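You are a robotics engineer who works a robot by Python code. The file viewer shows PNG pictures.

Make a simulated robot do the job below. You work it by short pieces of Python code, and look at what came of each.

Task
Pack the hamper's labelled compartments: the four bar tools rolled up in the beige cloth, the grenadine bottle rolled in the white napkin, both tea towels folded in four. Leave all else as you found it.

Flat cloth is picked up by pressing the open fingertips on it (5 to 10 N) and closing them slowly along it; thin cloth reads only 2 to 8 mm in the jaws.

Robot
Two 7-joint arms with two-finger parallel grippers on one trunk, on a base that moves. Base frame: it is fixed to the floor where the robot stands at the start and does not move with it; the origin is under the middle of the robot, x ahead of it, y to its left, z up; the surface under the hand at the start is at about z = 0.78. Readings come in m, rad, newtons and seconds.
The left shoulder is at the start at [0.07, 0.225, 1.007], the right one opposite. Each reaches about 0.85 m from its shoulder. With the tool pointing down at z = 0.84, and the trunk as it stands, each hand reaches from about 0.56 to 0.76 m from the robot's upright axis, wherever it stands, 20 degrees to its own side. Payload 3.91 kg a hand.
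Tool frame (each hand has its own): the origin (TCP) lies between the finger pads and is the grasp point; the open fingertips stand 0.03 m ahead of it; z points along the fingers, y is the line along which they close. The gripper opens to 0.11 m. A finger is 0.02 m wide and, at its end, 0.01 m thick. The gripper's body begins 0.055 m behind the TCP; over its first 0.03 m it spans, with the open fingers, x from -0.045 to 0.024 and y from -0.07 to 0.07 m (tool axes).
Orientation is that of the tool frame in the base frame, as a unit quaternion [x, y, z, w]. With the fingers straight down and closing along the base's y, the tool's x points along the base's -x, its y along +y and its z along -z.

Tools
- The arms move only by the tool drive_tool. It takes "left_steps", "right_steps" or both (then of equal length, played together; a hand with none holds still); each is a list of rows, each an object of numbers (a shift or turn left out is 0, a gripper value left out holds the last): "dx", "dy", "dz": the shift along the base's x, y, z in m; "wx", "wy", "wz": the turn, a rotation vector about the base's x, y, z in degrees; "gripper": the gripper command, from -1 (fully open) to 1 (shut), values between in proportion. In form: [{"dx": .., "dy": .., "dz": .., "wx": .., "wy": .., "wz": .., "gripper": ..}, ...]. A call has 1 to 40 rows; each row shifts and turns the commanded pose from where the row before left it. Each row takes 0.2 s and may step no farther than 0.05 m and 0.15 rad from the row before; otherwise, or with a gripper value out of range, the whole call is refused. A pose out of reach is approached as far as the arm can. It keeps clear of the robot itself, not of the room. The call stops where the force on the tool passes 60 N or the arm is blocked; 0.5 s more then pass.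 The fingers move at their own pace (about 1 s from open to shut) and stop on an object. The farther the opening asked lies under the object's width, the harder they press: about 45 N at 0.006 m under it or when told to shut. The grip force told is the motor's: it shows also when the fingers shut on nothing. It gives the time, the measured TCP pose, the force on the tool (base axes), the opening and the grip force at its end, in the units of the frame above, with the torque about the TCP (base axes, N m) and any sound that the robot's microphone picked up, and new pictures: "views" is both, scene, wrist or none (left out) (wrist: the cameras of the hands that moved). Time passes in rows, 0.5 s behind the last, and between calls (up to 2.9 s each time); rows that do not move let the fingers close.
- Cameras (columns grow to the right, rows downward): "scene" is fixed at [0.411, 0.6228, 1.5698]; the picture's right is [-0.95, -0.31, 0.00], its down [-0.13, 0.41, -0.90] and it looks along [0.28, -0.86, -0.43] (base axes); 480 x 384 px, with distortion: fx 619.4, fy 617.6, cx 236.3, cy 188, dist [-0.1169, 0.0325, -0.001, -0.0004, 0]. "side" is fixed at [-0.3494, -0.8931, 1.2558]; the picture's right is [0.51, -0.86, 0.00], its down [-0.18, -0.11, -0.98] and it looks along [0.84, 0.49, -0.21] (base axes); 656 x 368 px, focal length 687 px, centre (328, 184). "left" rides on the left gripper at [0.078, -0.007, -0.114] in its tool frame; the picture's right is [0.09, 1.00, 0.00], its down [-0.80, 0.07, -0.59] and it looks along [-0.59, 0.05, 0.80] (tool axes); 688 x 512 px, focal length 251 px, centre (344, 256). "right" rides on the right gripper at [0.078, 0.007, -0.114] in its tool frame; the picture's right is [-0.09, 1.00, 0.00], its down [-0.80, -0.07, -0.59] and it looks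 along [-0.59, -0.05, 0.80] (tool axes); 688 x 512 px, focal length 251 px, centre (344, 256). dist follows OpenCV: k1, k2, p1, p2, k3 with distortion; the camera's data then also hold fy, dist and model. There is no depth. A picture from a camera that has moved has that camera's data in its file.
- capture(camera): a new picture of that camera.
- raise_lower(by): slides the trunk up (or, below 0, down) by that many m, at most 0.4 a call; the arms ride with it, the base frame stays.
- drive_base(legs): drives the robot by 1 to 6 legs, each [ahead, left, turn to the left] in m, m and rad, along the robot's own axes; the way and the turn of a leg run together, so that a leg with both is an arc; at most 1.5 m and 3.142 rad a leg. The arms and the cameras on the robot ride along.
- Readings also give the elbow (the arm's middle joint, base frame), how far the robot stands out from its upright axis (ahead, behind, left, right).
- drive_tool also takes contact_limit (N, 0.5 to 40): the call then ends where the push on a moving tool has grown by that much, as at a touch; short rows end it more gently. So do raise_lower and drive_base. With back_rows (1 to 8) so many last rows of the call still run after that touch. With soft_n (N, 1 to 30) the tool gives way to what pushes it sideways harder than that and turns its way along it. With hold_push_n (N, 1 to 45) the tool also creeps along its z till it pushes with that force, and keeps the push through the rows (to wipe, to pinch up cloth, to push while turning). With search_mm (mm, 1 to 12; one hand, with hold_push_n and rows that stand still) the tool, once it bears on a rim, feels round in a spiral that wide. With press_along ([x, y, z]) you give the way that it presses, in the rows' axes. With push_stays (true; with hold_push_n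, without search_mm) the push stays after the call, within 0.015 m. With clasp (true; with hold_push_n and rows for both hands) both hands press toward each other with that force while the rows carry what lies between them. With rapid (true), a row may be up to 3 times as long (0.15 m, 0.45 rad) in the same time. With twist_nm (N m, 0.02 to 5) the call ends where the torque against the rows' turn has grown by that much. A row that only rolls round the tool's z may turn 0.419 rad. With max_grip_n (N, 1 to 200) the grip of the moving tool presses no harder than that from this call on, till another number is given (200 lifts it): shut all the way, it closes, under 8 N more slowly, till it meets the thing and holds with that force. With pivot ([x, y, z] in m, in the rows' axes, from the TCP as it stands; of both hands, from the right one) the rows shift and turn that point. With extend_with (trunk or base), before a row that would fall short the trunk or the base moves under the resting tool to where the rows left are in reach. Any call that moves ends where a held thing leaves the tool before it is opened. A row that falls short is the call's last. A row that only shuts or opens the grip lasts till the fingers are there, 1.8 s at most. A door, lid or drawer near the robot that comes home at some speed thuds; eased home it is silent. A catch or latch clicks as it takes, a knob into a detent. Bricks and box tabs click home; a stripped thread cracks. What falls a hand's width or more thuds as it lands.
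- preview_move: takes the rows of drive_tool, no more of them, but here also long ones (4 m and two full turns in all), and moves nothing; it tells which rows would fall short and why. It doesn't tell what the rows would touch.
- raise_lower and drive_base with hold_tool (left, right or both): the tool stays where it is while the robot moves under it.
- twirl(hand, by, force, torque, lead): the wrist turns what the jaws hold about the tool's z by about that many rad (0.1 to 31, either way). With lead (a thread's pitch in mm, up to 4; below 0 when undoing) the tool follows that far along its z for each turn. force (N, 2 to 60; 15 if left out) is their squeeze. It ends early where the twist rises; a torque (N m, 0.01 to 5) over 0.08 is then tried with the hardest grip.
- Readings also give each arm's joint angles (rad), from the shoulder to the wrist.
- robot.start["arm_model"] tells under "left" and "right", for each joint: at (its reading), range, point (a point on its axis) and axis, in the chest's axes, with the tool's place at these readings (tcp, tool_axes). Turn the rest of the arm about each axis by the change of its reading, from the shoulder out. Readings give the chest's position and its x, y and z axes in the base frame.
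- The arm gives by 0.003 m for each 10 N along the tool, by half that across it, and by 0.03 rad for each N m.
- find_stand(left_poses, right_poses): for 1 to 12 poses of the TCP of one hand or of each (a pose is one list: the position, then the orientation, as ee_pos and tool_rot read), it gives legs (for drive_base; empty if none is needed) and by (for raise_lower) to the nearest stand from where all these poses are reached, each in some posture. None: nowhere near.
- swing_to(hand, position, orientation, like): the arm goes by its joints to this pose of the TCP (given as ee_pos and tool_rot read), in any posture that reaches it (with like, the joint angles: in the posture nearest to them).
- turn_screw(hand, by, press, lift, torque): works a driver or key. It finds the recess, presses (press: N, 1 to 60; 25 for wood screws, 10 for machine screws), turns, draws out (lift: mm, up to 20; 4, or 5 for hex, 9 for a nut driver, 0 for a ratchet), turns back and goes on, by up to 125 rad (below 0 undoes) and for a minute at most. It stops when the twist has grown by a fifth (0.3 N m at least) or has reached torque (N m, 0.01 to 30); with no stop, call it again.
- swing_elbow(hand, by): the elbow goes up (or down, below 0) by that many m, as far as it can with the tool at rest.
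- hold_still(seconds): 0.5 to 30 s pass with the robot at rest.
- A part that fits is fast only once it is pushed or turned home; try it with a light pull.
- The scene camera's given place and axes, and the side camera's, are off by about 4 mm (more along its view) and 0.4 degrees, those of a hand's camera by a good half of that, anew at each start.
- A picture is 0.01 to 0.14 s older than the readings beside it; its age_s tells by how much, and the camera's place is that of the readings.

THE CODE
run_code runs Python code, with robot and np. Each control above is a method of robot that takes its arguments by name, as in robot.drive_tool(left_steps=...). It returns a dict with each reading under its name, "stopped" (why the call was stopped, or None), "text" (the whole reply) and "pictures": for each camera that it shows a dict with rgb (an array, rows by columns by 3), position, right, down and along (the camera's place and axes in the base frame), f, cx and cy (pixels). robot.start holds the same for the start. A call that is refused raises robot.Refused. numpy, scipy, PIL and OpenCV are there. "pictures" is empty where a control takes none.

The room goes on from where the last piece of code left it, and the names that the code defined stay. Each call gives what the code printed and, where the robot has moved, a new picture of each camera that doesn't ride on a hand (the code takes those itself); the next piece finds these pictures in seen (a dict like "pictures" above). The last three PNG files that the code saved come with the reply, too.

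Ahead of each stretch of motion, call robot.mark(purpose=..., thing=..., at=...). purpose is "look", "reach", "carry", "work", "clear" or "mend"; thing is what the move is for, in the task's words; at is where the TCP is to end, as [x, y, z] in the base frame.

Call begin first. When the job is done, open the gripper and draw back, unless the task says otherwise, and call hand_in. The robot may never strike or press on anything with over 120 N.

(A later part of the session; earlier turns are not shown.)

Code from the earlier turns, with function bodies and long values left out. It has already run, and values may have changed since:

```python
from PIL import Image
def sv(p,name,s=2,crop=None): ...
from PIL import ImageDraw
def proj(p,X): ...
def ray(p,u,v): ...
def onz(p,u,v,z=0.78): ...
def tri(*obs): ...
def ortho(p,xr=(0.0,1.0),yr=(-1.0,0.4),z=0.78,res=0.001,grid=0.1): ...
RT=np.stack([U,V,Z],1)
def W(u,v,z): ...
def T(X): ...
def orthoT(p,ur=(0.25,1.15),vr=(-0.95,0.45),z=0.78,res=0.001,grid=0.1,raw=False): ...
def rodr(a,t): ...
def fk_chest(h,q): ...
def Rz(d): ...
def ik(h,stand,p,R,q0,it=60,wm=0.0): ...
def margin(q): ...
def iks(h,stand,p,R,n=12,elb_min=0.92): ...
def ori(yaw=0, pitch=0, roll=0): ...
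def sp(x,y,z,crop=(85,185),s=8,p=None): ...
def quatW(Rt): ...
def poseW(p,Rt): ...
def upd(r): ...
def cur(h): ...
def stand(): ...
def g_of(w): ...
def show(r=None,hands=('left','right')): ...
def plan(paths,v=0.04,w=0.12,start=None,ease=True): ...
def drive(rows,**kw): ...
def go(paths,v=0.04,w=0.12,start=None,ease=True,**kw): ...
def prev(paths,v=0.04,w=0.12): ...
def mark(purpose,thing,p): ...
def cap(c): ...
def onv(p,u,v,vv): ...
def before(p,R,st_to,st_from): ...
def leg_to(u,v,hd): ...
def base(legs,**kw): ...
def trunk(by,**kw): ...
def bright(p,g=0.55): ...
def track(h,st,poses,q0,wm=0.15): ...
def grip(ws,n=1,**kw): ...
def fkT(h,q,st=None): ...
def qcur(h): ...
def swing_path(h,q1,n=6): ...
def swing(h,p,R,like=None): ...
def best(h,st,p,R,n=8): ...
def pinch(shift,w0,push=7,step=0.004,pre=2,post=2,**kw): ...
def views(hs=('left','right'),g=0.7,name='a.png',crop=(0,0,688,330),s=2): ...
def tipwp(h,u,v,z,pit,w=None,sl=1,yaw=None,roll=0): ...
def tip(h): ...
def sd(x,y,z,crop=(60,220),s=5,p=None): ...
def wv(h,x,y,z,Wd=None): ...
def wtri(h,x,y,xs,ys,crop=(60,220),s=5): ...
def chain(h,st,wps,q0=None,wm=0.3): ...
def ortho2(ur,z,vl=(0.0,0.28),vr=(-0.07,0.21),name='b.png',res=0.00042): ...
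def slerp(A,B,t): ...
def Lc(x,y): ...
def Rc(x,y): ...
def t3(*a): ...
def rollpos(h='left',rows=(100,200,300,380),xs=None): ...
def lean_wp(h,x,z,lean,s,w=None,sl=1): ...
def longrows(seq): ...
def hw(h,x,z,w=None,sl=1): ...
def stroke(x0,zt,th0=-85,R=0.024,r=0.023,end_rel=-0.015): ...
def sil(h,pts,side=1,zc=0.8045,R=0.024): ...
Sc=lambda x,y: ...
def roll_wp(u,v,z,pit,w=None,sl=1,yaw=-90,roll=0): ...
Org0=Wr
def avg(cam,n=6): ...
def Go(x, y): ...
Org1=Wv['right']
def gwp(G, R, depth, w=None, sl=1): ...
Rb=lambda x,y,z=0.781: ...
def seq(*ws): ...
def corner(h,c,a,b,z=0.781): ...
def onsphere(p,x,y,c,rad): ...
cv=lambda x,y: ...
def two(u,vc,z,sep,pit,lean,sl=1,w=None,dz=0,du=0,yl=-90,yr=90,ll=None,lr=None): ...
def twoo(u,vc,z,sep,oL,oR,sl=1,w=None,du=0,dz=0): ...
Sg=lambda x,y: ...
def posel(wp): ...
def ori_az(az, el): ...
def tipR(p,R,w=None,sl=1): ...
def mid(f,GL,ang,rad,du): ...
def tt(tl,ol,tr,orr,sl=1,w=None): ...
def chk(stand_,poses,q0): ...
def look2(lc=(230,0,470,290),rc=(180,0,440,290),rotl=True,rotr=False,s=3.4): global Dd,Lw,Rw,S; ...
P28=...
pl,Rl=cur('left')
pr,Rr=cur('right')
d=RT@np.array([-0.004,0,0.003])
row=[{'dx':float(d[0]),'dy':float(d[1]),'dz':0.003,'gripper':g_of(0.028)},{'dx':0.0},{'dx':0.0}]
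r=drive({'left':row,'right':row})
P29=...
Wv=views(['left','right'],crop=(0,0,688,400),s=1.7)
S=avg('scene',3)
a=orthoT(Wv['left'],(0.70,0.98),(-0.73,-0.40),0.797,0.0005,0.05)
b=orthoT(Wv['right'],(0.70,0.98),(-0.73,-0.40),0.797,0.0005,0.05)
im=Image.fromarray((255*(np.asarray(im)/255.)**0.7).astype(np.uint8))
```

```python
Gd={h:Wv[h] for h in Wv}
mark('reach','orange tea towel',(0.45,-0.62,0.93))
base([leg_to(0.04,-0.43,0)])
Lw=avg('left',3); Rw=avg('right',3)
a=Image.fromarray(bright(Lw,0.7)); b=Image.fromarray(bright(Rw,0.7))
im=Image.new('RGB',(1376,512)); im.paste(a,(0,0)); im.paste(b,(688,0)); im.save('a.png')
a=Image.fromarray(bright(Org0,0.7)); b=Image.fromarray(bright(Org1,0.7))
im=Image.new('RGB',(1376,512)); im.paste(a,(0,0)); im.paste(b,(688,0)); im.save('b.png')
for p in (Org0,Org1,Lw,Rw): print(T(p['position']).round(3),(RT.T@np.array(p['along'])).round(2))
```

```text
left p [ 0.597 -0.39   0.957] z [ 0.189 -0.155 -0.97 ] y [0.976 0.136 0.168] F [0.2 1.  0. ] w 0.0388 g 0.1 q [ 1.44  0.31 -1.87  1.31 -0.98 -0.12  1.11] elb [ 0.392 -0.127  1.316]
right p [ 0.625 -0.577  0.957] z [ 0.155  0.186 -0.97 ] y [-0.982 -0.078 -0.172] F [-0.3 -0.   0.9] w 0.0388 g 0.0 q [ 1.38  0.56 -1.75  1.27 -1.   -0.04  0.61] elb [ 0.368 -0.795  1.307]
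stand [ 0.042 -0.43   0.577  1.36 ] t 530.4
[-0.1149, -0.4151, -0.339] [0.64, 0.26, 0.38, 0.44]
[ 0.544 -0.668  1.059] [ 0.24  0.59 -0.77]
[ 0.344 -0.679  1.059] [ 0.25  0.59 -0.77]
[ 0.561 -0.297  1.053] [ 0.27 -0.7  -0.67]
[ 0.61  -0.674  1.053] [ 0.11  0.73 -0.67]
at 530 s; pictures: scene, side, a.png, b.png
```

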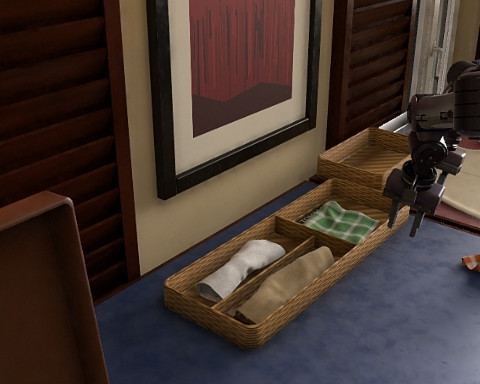

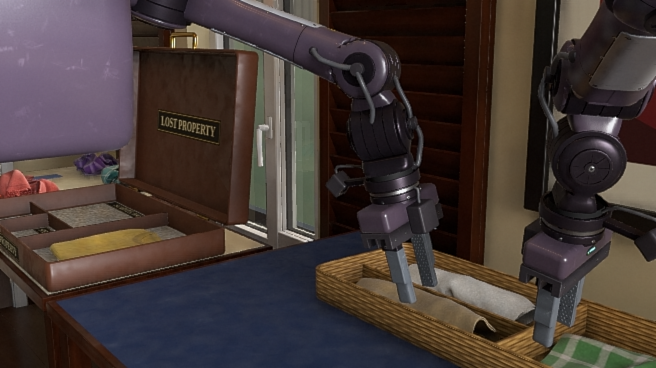

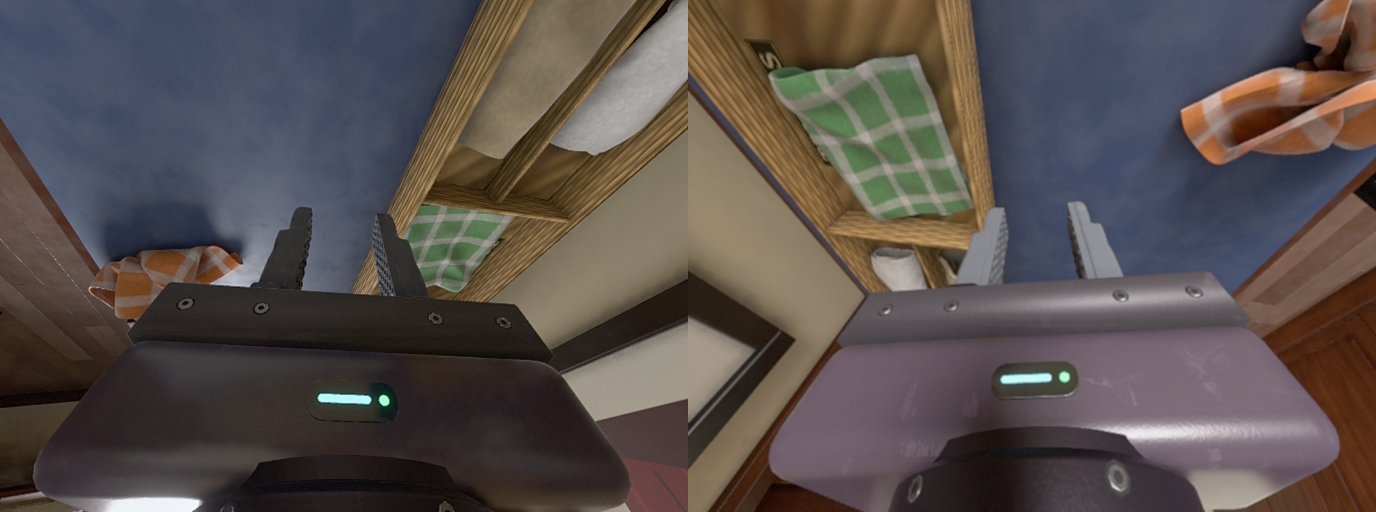

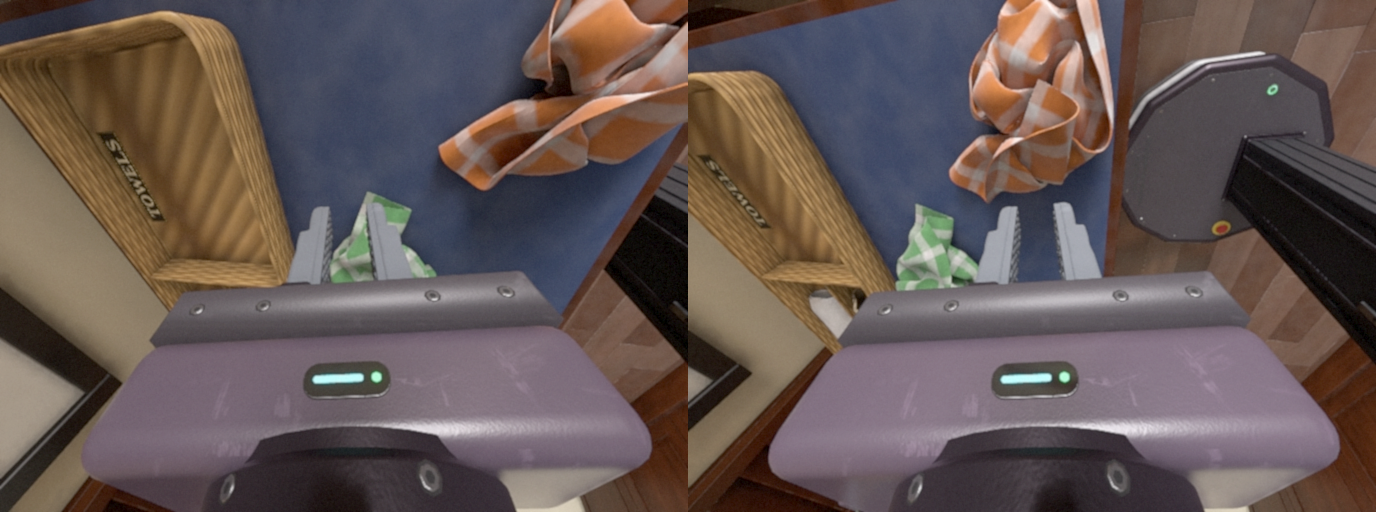

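```python
a=Image.fromarray(bright(Org1,0.8)).crop((240,0,450,220)).resize((840,880),Image.LANCZOS)
b=Image.fromarray(bright(Org0,0.8)).crop((430,0,688,220)).resize((1032,880),Image.LANCZOS)
im=Image.new('RGB',(1872,880)); im.paste(a,(0,0)); im.paste(b,(840,0)); im.save('z.png')
G=Gd['left']
Image.fromarray(bright(G,0.7)).crop((0,200,140,330)).resize((840,780),Image.LANCZOS).save('l.png')
Image.fromarray(bright(Lw,0.6)).crop((80,230,260,330)).resize((1260,700),Image.LANCZOS).save('l2.png')
```

```text
at 530 s; pictures: z.png, l.png, l2.png
```

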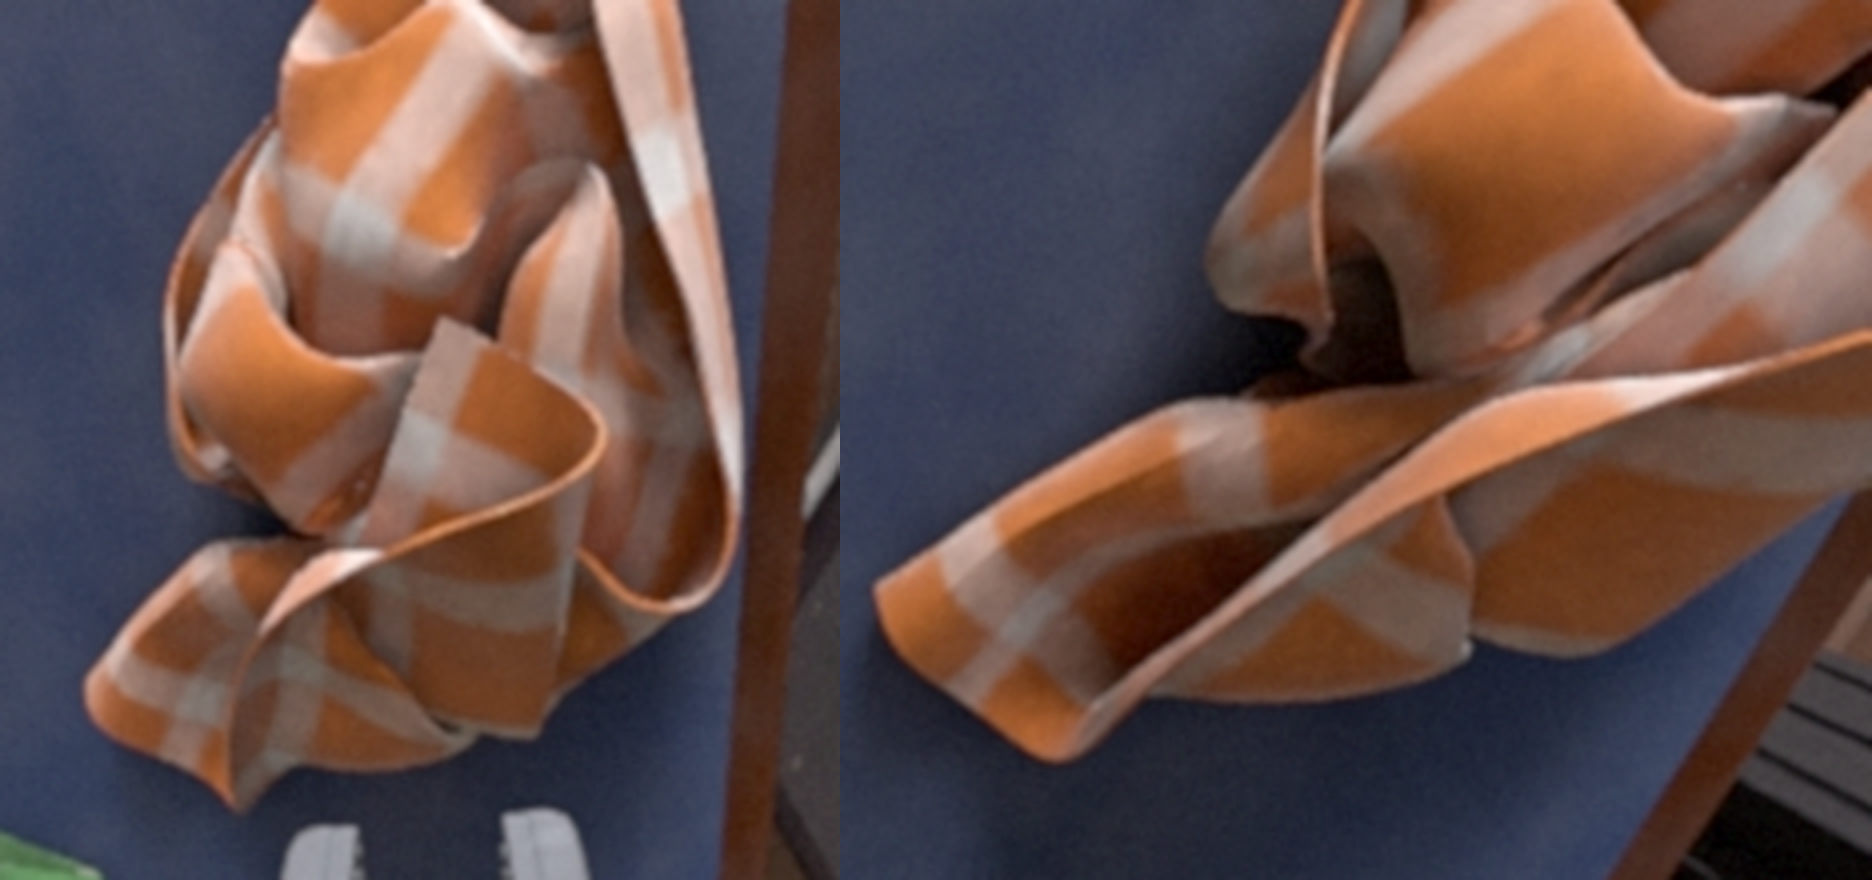

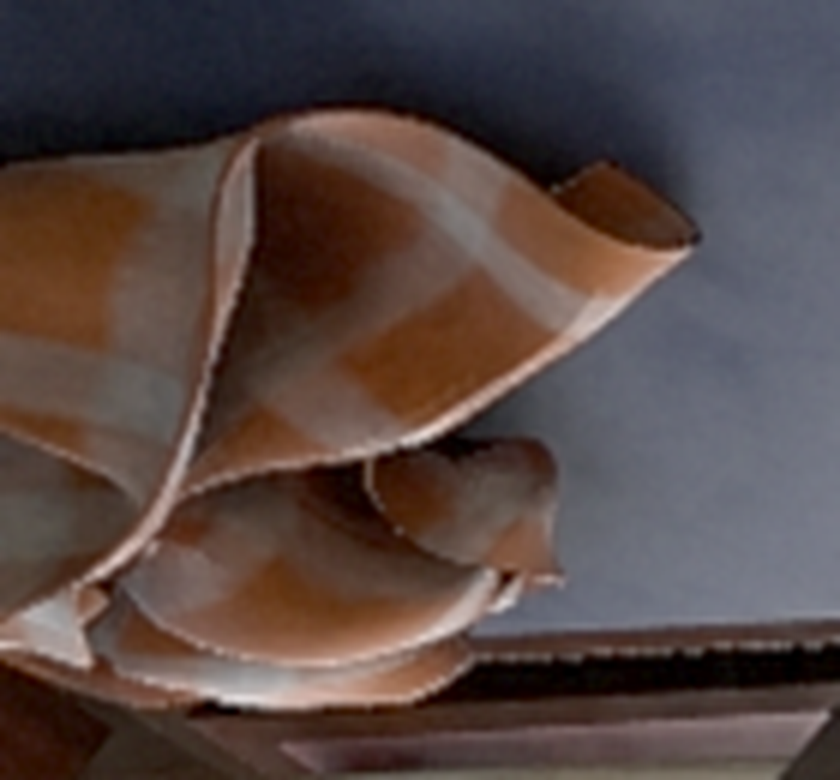

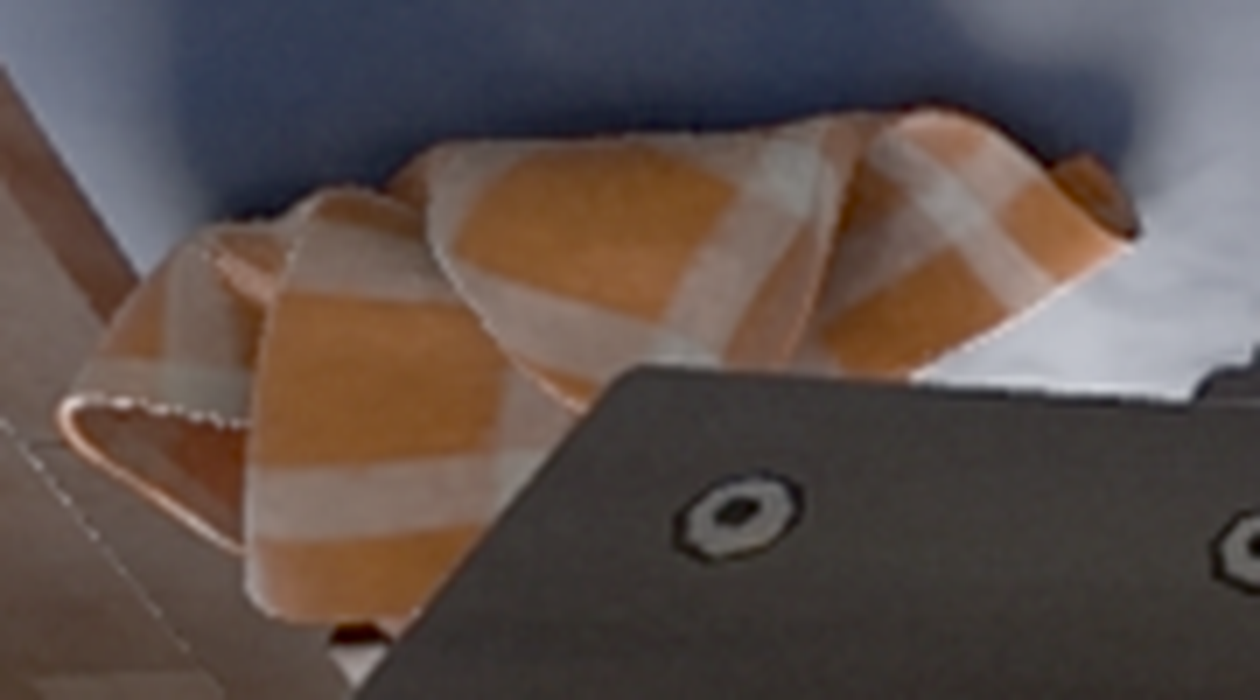

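```python
o1=lambda X,Y:(Org1,240+X/4,Y/4)
o0=lambda X,Y:(Org0,430+(X-840)/4,Y/4)
gl=lambda X,Y:(G,X/6,200+Y/6)
l2=lambda X,Y:(Lw,80+X/7,230+Y/7)
print('K1',t3(o1(440,318),o0(1866,92)),t3(o1(440,318),gl(90,665)))
print('cross',t3(o1(415,450),o0(1780,235)))
print('edge a',t3(o1(395,440),o0(1750,205)), t3(o1(355,520),o0(1660,300)))
print('apex',t3(o1(603,432),l2(255,598)))
print('b2',t3(o1(345,560),o0(1680,382)))
print('b3',t3(o1(275,615),o0(1440,440)))
print('lobe',t3(o1(85,690),o0(875,590)), t3(o1(235,808),o0(1060,760)))
print('K2',t3(gl(605,162),l2(1085,155)), t3(gl(700,243),o0(875,590)))
print('hump',t3(o1(185,385),o0(1330,160)), t3(o1(370,365),o0(1735,105)),t3(o1(598,170),o0(1850,50)))
```

```text
K1 (array([ 0.391, -0.669,  0.824]), array([0.003, 0.003])) (array([ 0.389, -0.673,  0.833]), array([0.001, 0.001]))
cross (array([ 0.397, -0.65 ,  0.831]), array([0.001, 0.001]))
edge a (array([ 0.401, -0.653,  0.829]), array([0.001, 0.001])) (array([ 0.411, -0.642,  0.835]), array([0.002, 0.002]))
apex (array([ 0.36 , -0.652,  0.841]), array([0.001, 0.001]))
b2 (array([ 0.41 , -0.634,  0.847]), array([0., 0.]))
b3 (array([ 0.433, -0.625,  0.835]), array([0.002, 0.002]))
lobe (array([ 0.516, -0.595,  0.788]), array([0.001, 0.001])) (array([ 0.471, -0.559,  0.802]), array([0.001, 0.001]))
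K2 (array([ 0.506, -0.581,  0.783]), array([0., 0.])) (array([ 0.517, -0.597,  0.79 ]), array([0.001, 0.001]))
hump (array([ 0.453, -0.666,  0.811]), array([0., 0.])) (array([ 0.406, -0.666,  0.824]), array([0., 0.])) (array([ 0.364, -0.681,  0.776]), array([0.011, 0.011]))
at 530 s; pictures: none, as the robot has not moved
```

```python
K1=np.array([0.390,-0.671,0.829])
RK=Rz(11)@ori(0,0,32)
P30={'right':[tipwp('right',0.50,-0.66,0.92,5,0.035,yaw=50,roll=22),tipR(K1-0.045*RK[:,2],RK,0.032)]}
r=prev(P30)
if 'fall short' not in r['text']:
    mark('reach','orange tea towel',K1-0.015*RK[:,2])
    go(P30)
    R2=avg('right',3)
    Image.fromarray(bright(R2,0.75)).crop((180,40,520,300)).resize((1360,1040),Image.LANCZOS).save('z.png')
    print(tip('right'),T(R2['position']).round(3))
```

```text
rows 16
every row is in reach
right p [ 0.398 -0.71   0.892] z [-0.1    0.523 -0.847] y [-0.159  0.832  0.532] F [-1.   0.8  0.6] w 0.0329 g 0.1 q [ 0.92  1.25 -1.57  1.67 -0.86  0.3   1.74] elb [ 0.202 -0.93   1.291]
stand [ 0.042 -0.431  0.577  1.361] t 533.9
  >> right joints allow a turn about the tool's z of: [1.222, -4.887]
[ 0.395 -0.695  0.867] [ 0.333 -0.779  0.992]
at 534 s; pictures: scene, side, z.png
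```

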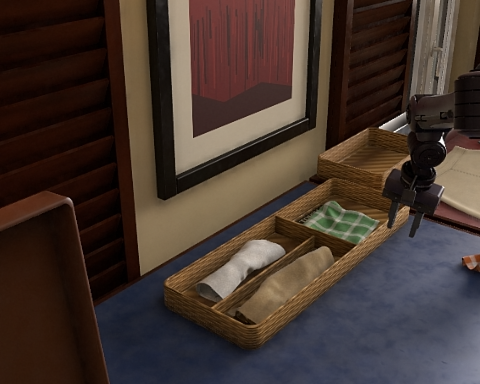

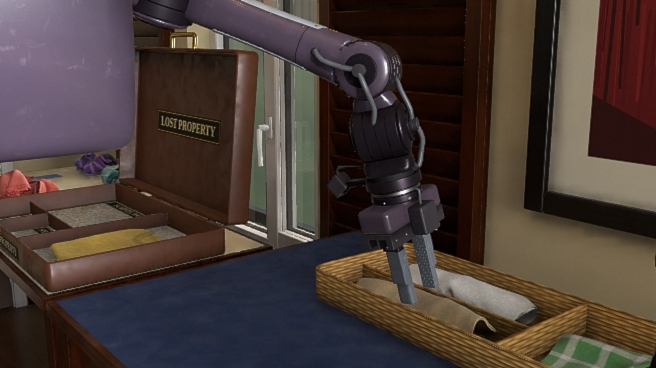

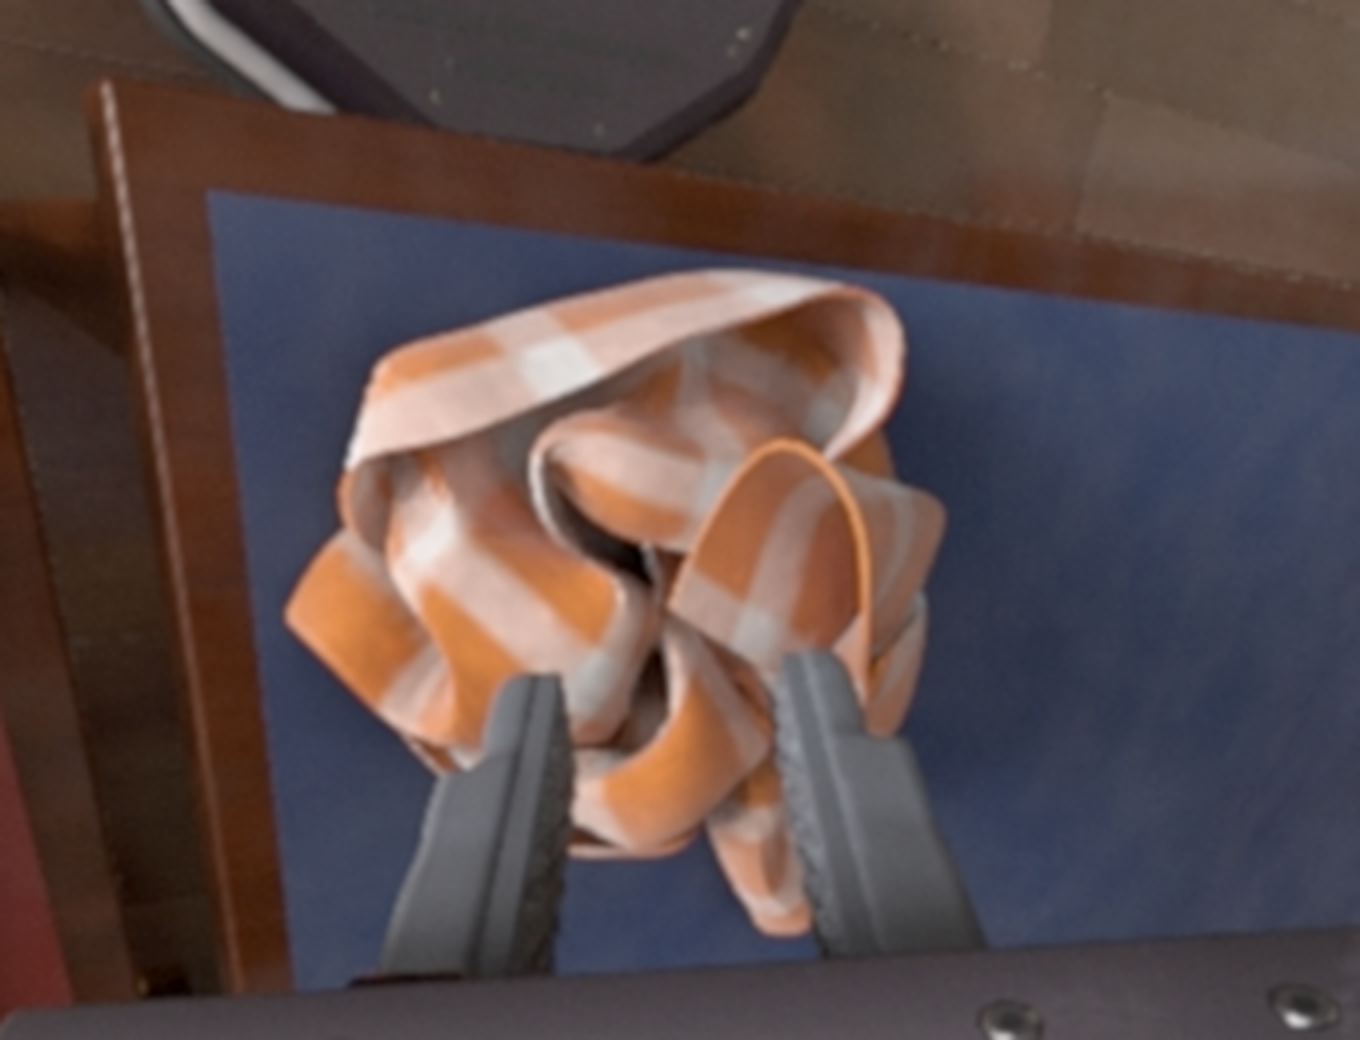

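```python
r2=lambda X,Y:(R2,180+X/4,40+Y/4)
print('K1',t3(o1(440,318),r2(668,607)),t3(o1(440,318),r2(668,607),gl(90,665)))
print('cross',t3(o1(415,450),r2(755,632)))
print('stripe/edge a',t3(o1(400,420),r2(730,645)))
print('stripe end b',t3(o1(475,335),r2(682,572)))
print('apex',t3(o1(603,432),r2(785,440)))
print('hump end',t3(o1(415,355),r2(668,625)),t3(o1(370,365),r2(680,690)))
print('hump2',t3(o1(455,255),r2(618,585)),t3(o1(350,228),r2(600,675)))
print('ridge',t3(o1(598,170),r2(538,450)),t3(o1(565,375),r2(712,485)))
print('outer top',t3(o1(470,518),r2(862,540)),t3(o1(345,560),r2(868,670)))
```

```text
K1 (array([ 0.389, -0.672,  0.835]), array([0., 0.])) (array([ 0.389, -0.672,  0.834]), array([0.001, 0.001, 0.001]))
cross (array([ 0.396, -0.651,  0.836]), array([0., 0.]))
stripe/edge a (array([ 0.398, -0.657,  0.835]), array([0., 0.]))
stripe end b (array([ 0.383, -0.669,  0.834]), array([0., 0.]))
apex (array([ 0.359, -0.651,  0.837]), array([0., 0.]))
hump end (array([ 0.396, -0.666,  0.827]), array([0., 0.])) (array([ 0.405, -0.667,  0.834]), array([0.002, 0.002]))
hump2 (array([ 0.385, -0.681,  0.831]), array([0., 0.])) (array([ 0.402, -0.687,  0.835]), array([0.002, 0.002]))
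ridge (array([ 0.362, -0.69 ,  0.816]), array([0.002, 0.002])) (array([ 0.367, -0.66 ,  0.829]), array([0.001, 0.001]))
outer top (array([ 0.379, -0.64 ,  0.851]), array([0.004, 0.004])) (array([ 0.404, -0.636,  0.854]), array([0.004, 0.004]))
at 534 s; pictures: none, as the robot has not moved
```

```python
K1=np.array([0.389,-0.672,0.835]); RK=Rz(10)@ori(0,0,48); e=np.array([-np.sin(np.radians(10)),np.cos(np.radians(10)),0]); yu=RK[:,1]; print(yu)
w=0.022; zz=np.array([0,0,1.])
S0=K1-0.006*e-0.005*zz+yu*w/2; S1=K1+0.016*e-0.005*zz+yu*w/2
P31={'right':[tipR(S0+[0,-0.008,0.018],RK,w),tipR(S0,RK,w,2),tipR(S1,RK,w,2.5)]}
r=prev(P31,v=0.03)
if 'fall short' not in r['text']:
    go(P31,v=0.03)
    R3=avg('right',3)
    Image.fromarray(bright(R3,0.75)).crop((240,100,460,290)).resize((1320,1140),Image.LANCZOS).save('z.png')
    print(tip('right'),S1)
```

```text
[-0.116  0.659  0.743]
rows 8
every row is in reach
right p [ 0.389 -0.671  0.859] z [-0.13   0.73  -0.671] y [-0.117  0.66   0.742] F [-1.9  0.5 -0.9] w 0.0217 g 0.1 q [ 0.81  1.12 -1.61  1.49 -0.71  0.58  1.7 ] elb [ 0.219 -0.913  1.257]
stand [ 0.042 -0.431  0.577  1.36 ] t 535.9
  >> right joints allow a turn about the tool's z of: [1.396, -5.061]
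[ 0.385 -0.649  0.839] [ 0.385 -0.649  0.838]
at 536 s; pictures: scene, side, z.png
```

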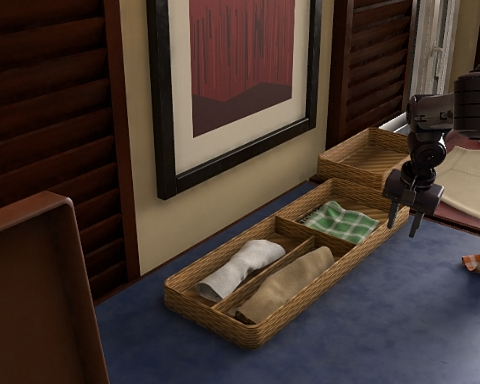

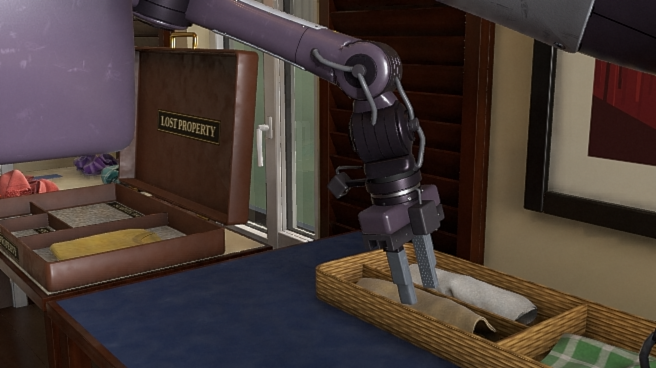

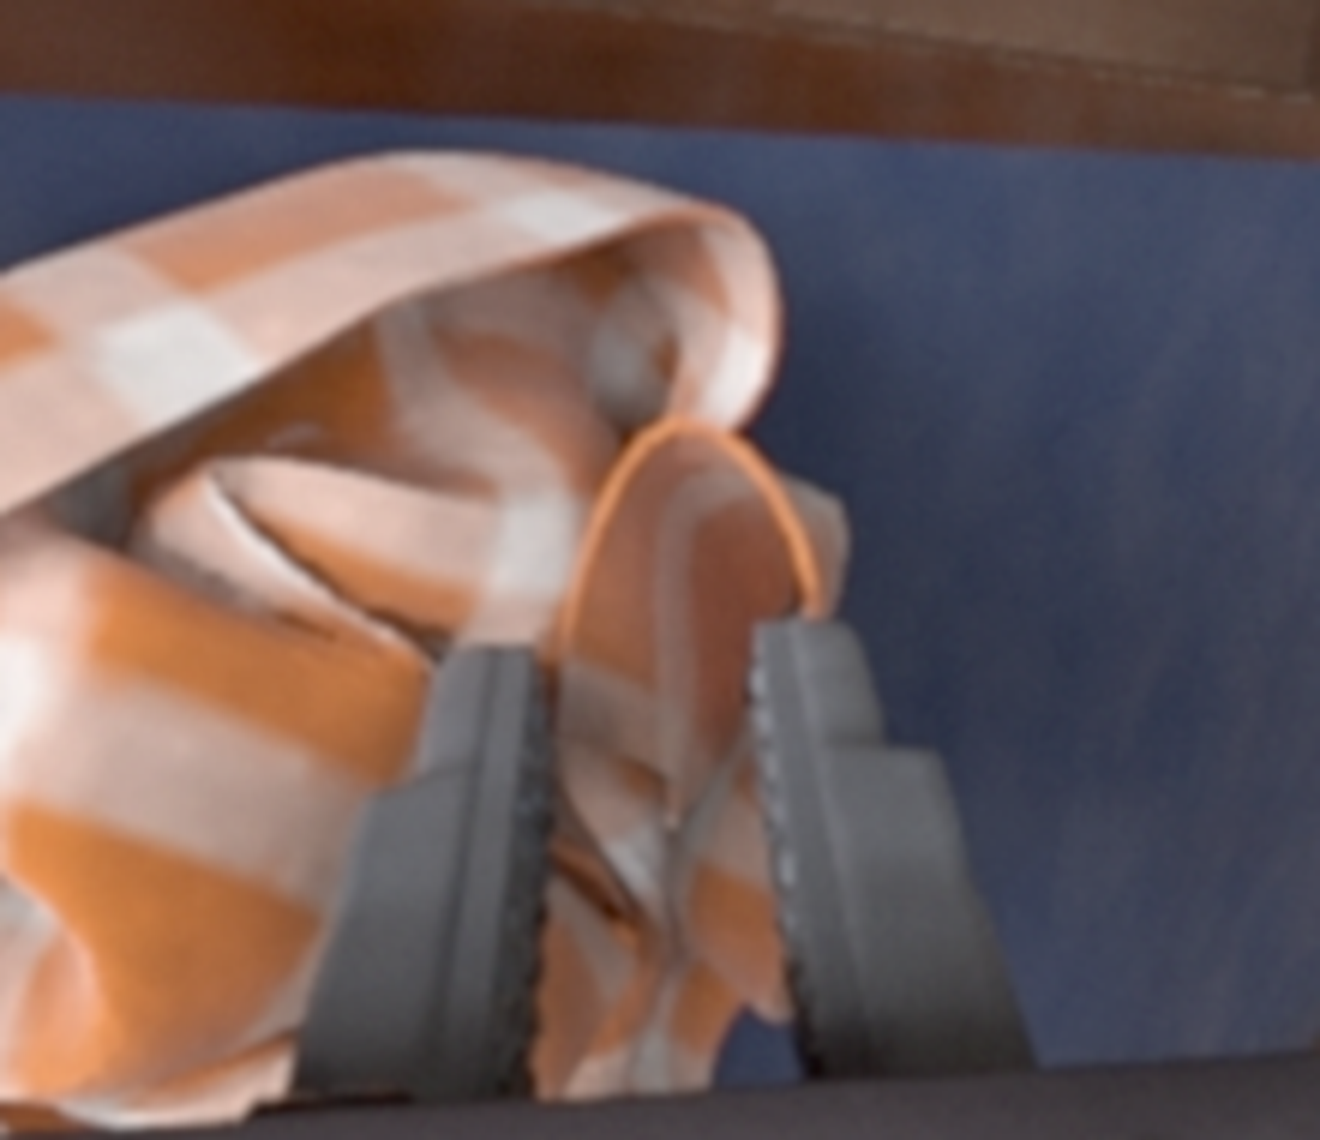

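```python
r3=lambda X,Y:(R3,240+X/6,100+Y/6)
def ray_tool(h,pic,x,y):
    c=T(pic['position']); d=T(onz(pic,x,y,0.5))-c; p,R=cur(h); return R.T@(c-p),R.T@d/np.linalg.norm(d)
for n,(X,Y) in dict(corner=(555,735),edgeb=(565,650),a=(668,790)).items():
    o,d=ray_tool('right',*r3(X,Y))
    print(n,[ (o+d*(x-o[0])/d[0]).round(4) for x in (0.01,0.0,-0.01)])
im=Image.fromarray(bright(R3,0.75)).crop((240,100,460,290)).resize((1320,1140),Image.LANCZOS); dr=ImageDraw.Draw(im)
p,R=cur('right')
for zt,col in ((0.03,'red'),(0.02,'yellow'),(0.01,'cyan')):
    for yy in (-0.011,0.011):
        P_=np.array([W(*(p+R@np.array([x,yy,zt]))) for x in (-0.01,0.01)]); uv=proj(R3,P_); dr.line([((u-240)*6,(v-100)*6) for u,v in uv],fill=col,width=2)
im.crop((400,400,950,1000)).resize((1100,1200),Image.LANCZOS).save('z.png')
```

```text
corner [array([ 0.01 , -0.005,  0.008]), array([ 0.   , -0.007,  0.026]), array([-0.01 , -0.009,  0.045])]
edgeb [array([ 0.01 , -0.005,  0.026]), array([ 0.   , -0.007,  0.047]), array([-0.01 , -0.009,  0.068])]
a [array([ 0.01 ,  0.005, -0.003]), array([0.   , 0.004, 0.013]), array([-0.01 ,  0.004,  0.03 ])]
at 536 s; pictures: z.png
```

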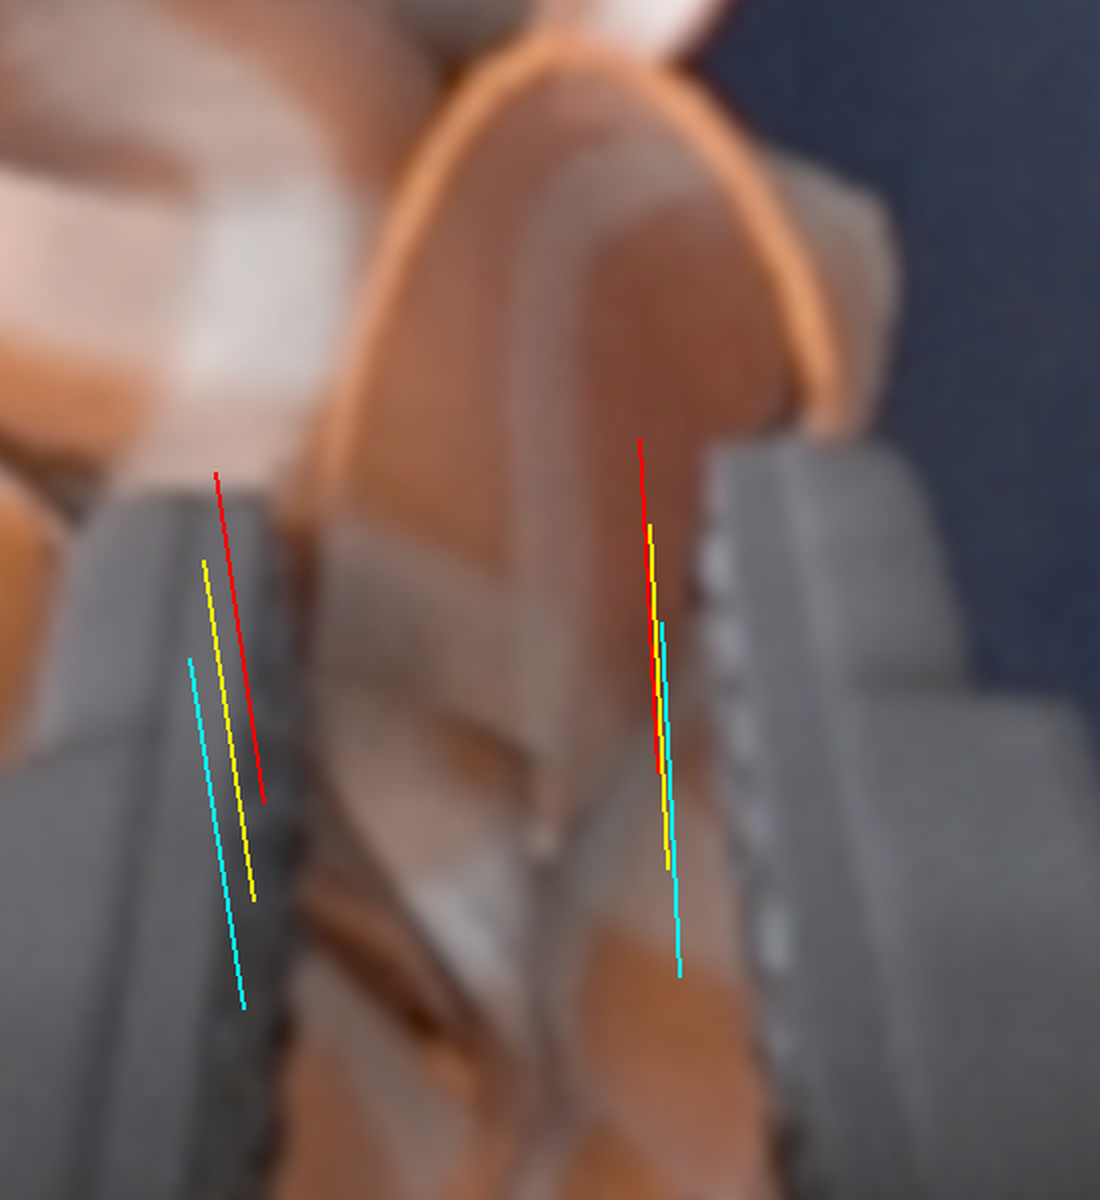

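```python
p,R=cur('right')
for n,X0 in dict(K1=K1,apex=np.array([0.359,-0.651,0.837]),cross=np.array([0.396,-0.651,0.836]),top=np.array([0.379,-0.64,0.851]),base=None).items():
    if X0 is None: continue
    uv=proj(R3,np.array([W(*X0)]))[0]; print(n,(R.T@(X0-p)).round(4),((uv[0]-240)*6).round(),((uv[1]-100)*6).round())
o,d=ray_tool('right',*r3(685,420)); print([ (o+d*(x-o[0])/d[0]).round(4) for x in (0.03,0.026,0.022)])
Lw=avg('left',3); Image.fromarray(bright(Lw,0.6)).crop((80,230,260,330)).resize((1260,700),Image.LANCZOS).save('l2.png')
```

```text
K1 [ 0.    -0.019  0.015] 436.0 796.0
apex [0.026 0.    0.033] 601.0 463.0
cross [-0.01  -0.005  0.029] 587.0 804.0
top [0.005 0.015 0.029] 766.0 667.0
[array([0.03 , 0.009, 0.032]), array([0.026, 0.009, 0.045]), array([0.022, 0.009, 0.057])]
at 536 s; pictures: l2.png
```

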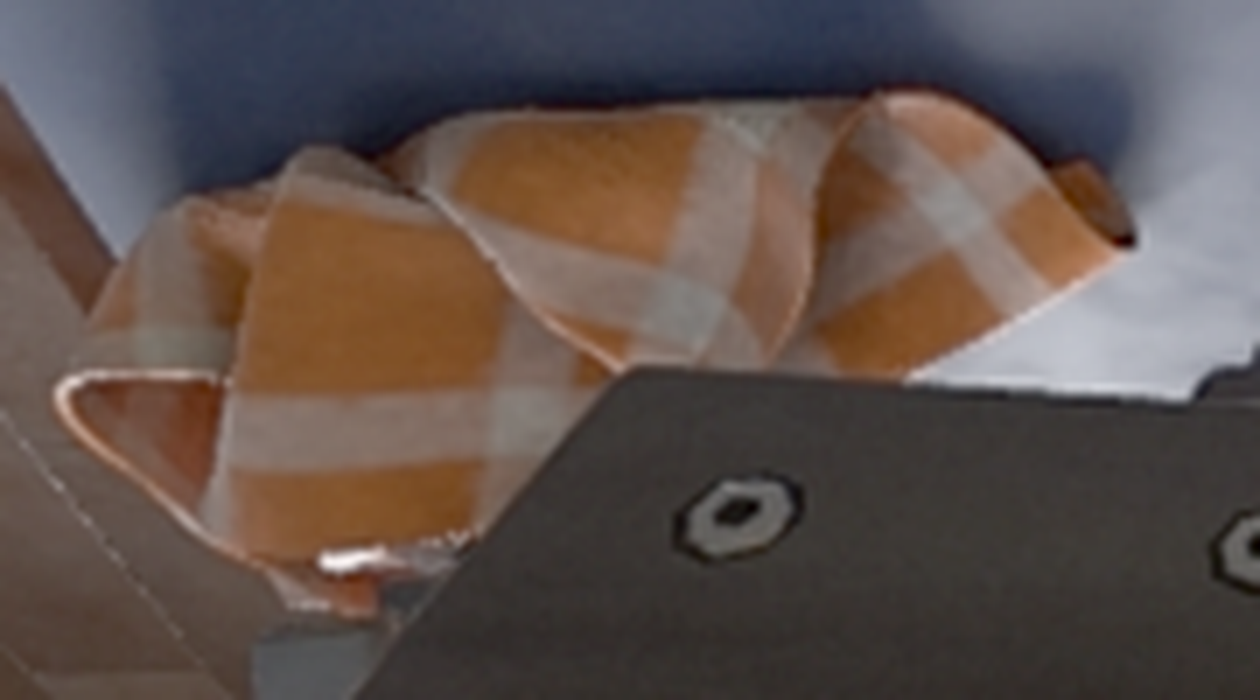

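```python
t0=tip('right'); w2=0.015
S2=t0-yu*(w-w2)/2+0.001*yu; S3=S2+0.015*RK[:,2]
go({'right':[tipR(S2,RK,w2),tipR(S3,RK,w2,2)]},v=0.03)
R3=avg('right',3)
Image.fromarray(bright(R3,0.75)).crop((270,130,430,280)).resize((1280,1200),Image.LANCZOS).save('z.png')
print(tip('right'))
```

```text
right p [ 0.387 -0.661  0.846] z [-0.132  0.731 -0.669] y [-0.116  0.659  0.743] F [-1.7 -0.1  0.6] w 0.0147 g 0.1 q [ 0.79  1.08 -1.61  1.46 -0.69  0.57  1.7 ] elb [ 0.222 -0.908  1.248]
stand [ 0.042 -0.431  0.577  1.36 ] t 537.2
  >> right joints allow a turn about the tool's z of: [1.396, -5.061]
[ 0.383 -0.64   0.826]
at 537 s; pictures: scene, side, z.png
```

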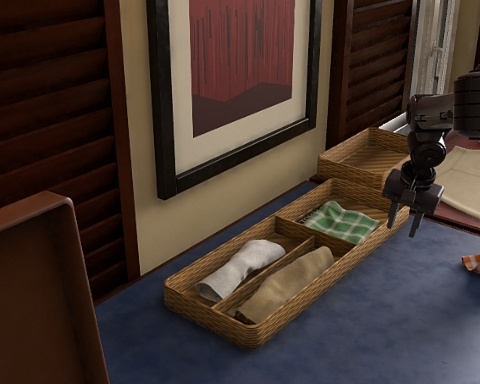

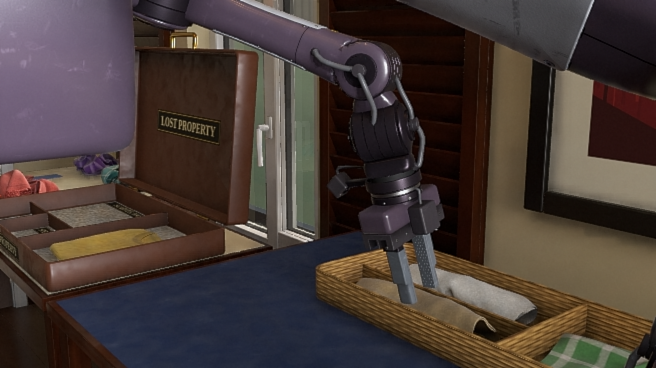

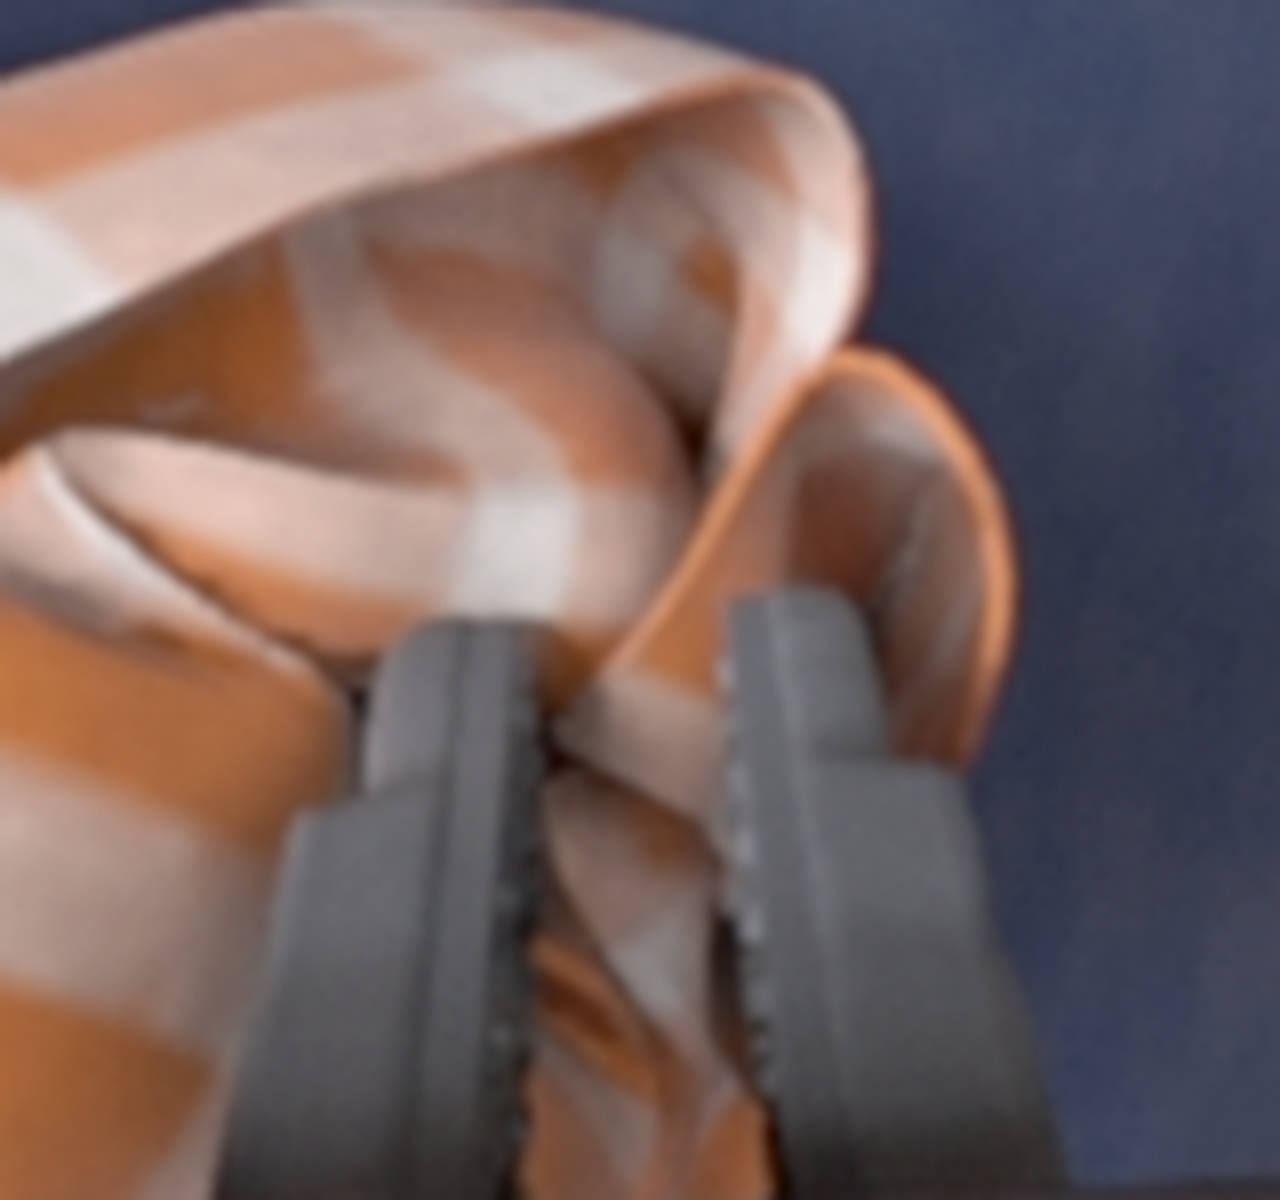

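```python
t0=tip('right'); w3=0.026
S4=t0-yu*(w3-w2)/2; S5=S4+0.014*(e*np.cos(np.radians(18))-zz*np.sin(np.radians(18)))
go({'right':[tipR(S4,RK,w3,1),tipR(S4,RK,w3,1)]},v=0.03)
Ra=avg('right',2)
go({'right':[tipR(S5,RK,w3,2)]},v=0.03)
R3=avg('right',3)
a=Image.fromarray(bright(Ra,0.75)).crop((270,130,430,280)).resize((800,750),Image.LANCZOS); b=Image.fromarray(bright(R3,0.75)).crop((270,130,430,280)).resize((800,750),Image.LANCZOS)
im=Image.new('RGB',(1600,750)); im.paste(a,(0,0)); im.paste(b,(800,0)); im.save('z.png')
print(tip('right'))
```

```text
right p [ 0.388 -0.665  0.843] z [-0.132  0.732 -0.668] y [-0.116  0.658  0.744] F [-2.4  0.9 -0.5] w 0.0259 g 0.2 q [ 0.78  1.08 -1.61  1.44 -0.69  0.58  1.69] elb [ 0.223 -0.906  1.246]
stand [ 0.042 -0.431  0.577  1.36 ] t 538.1
  >> right joints allow a turn about the tool's z of: [1.571, -5.061]
right p [ 0.385 -0.652  0.838] z [-0.124  0.731 -0.671] y [-0.124  0.659  0.742] F [-1.2  0.5  1.3] w 0.0259 g 0.1 q [ 0.76  1.06 -1.61  1.46 -0.66  0.55  1.7 ] elb [ 0.223 -0.905  1.242]
stand [ 0.042 -0.431  0.577  1.36 ] t 539.0
  >> right joints allow a turn about the tool's z of: [1.396, -5.061]
[ 0.381 -0.63   0.818]
at 539 s; pictures: scene, side, z.png
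```

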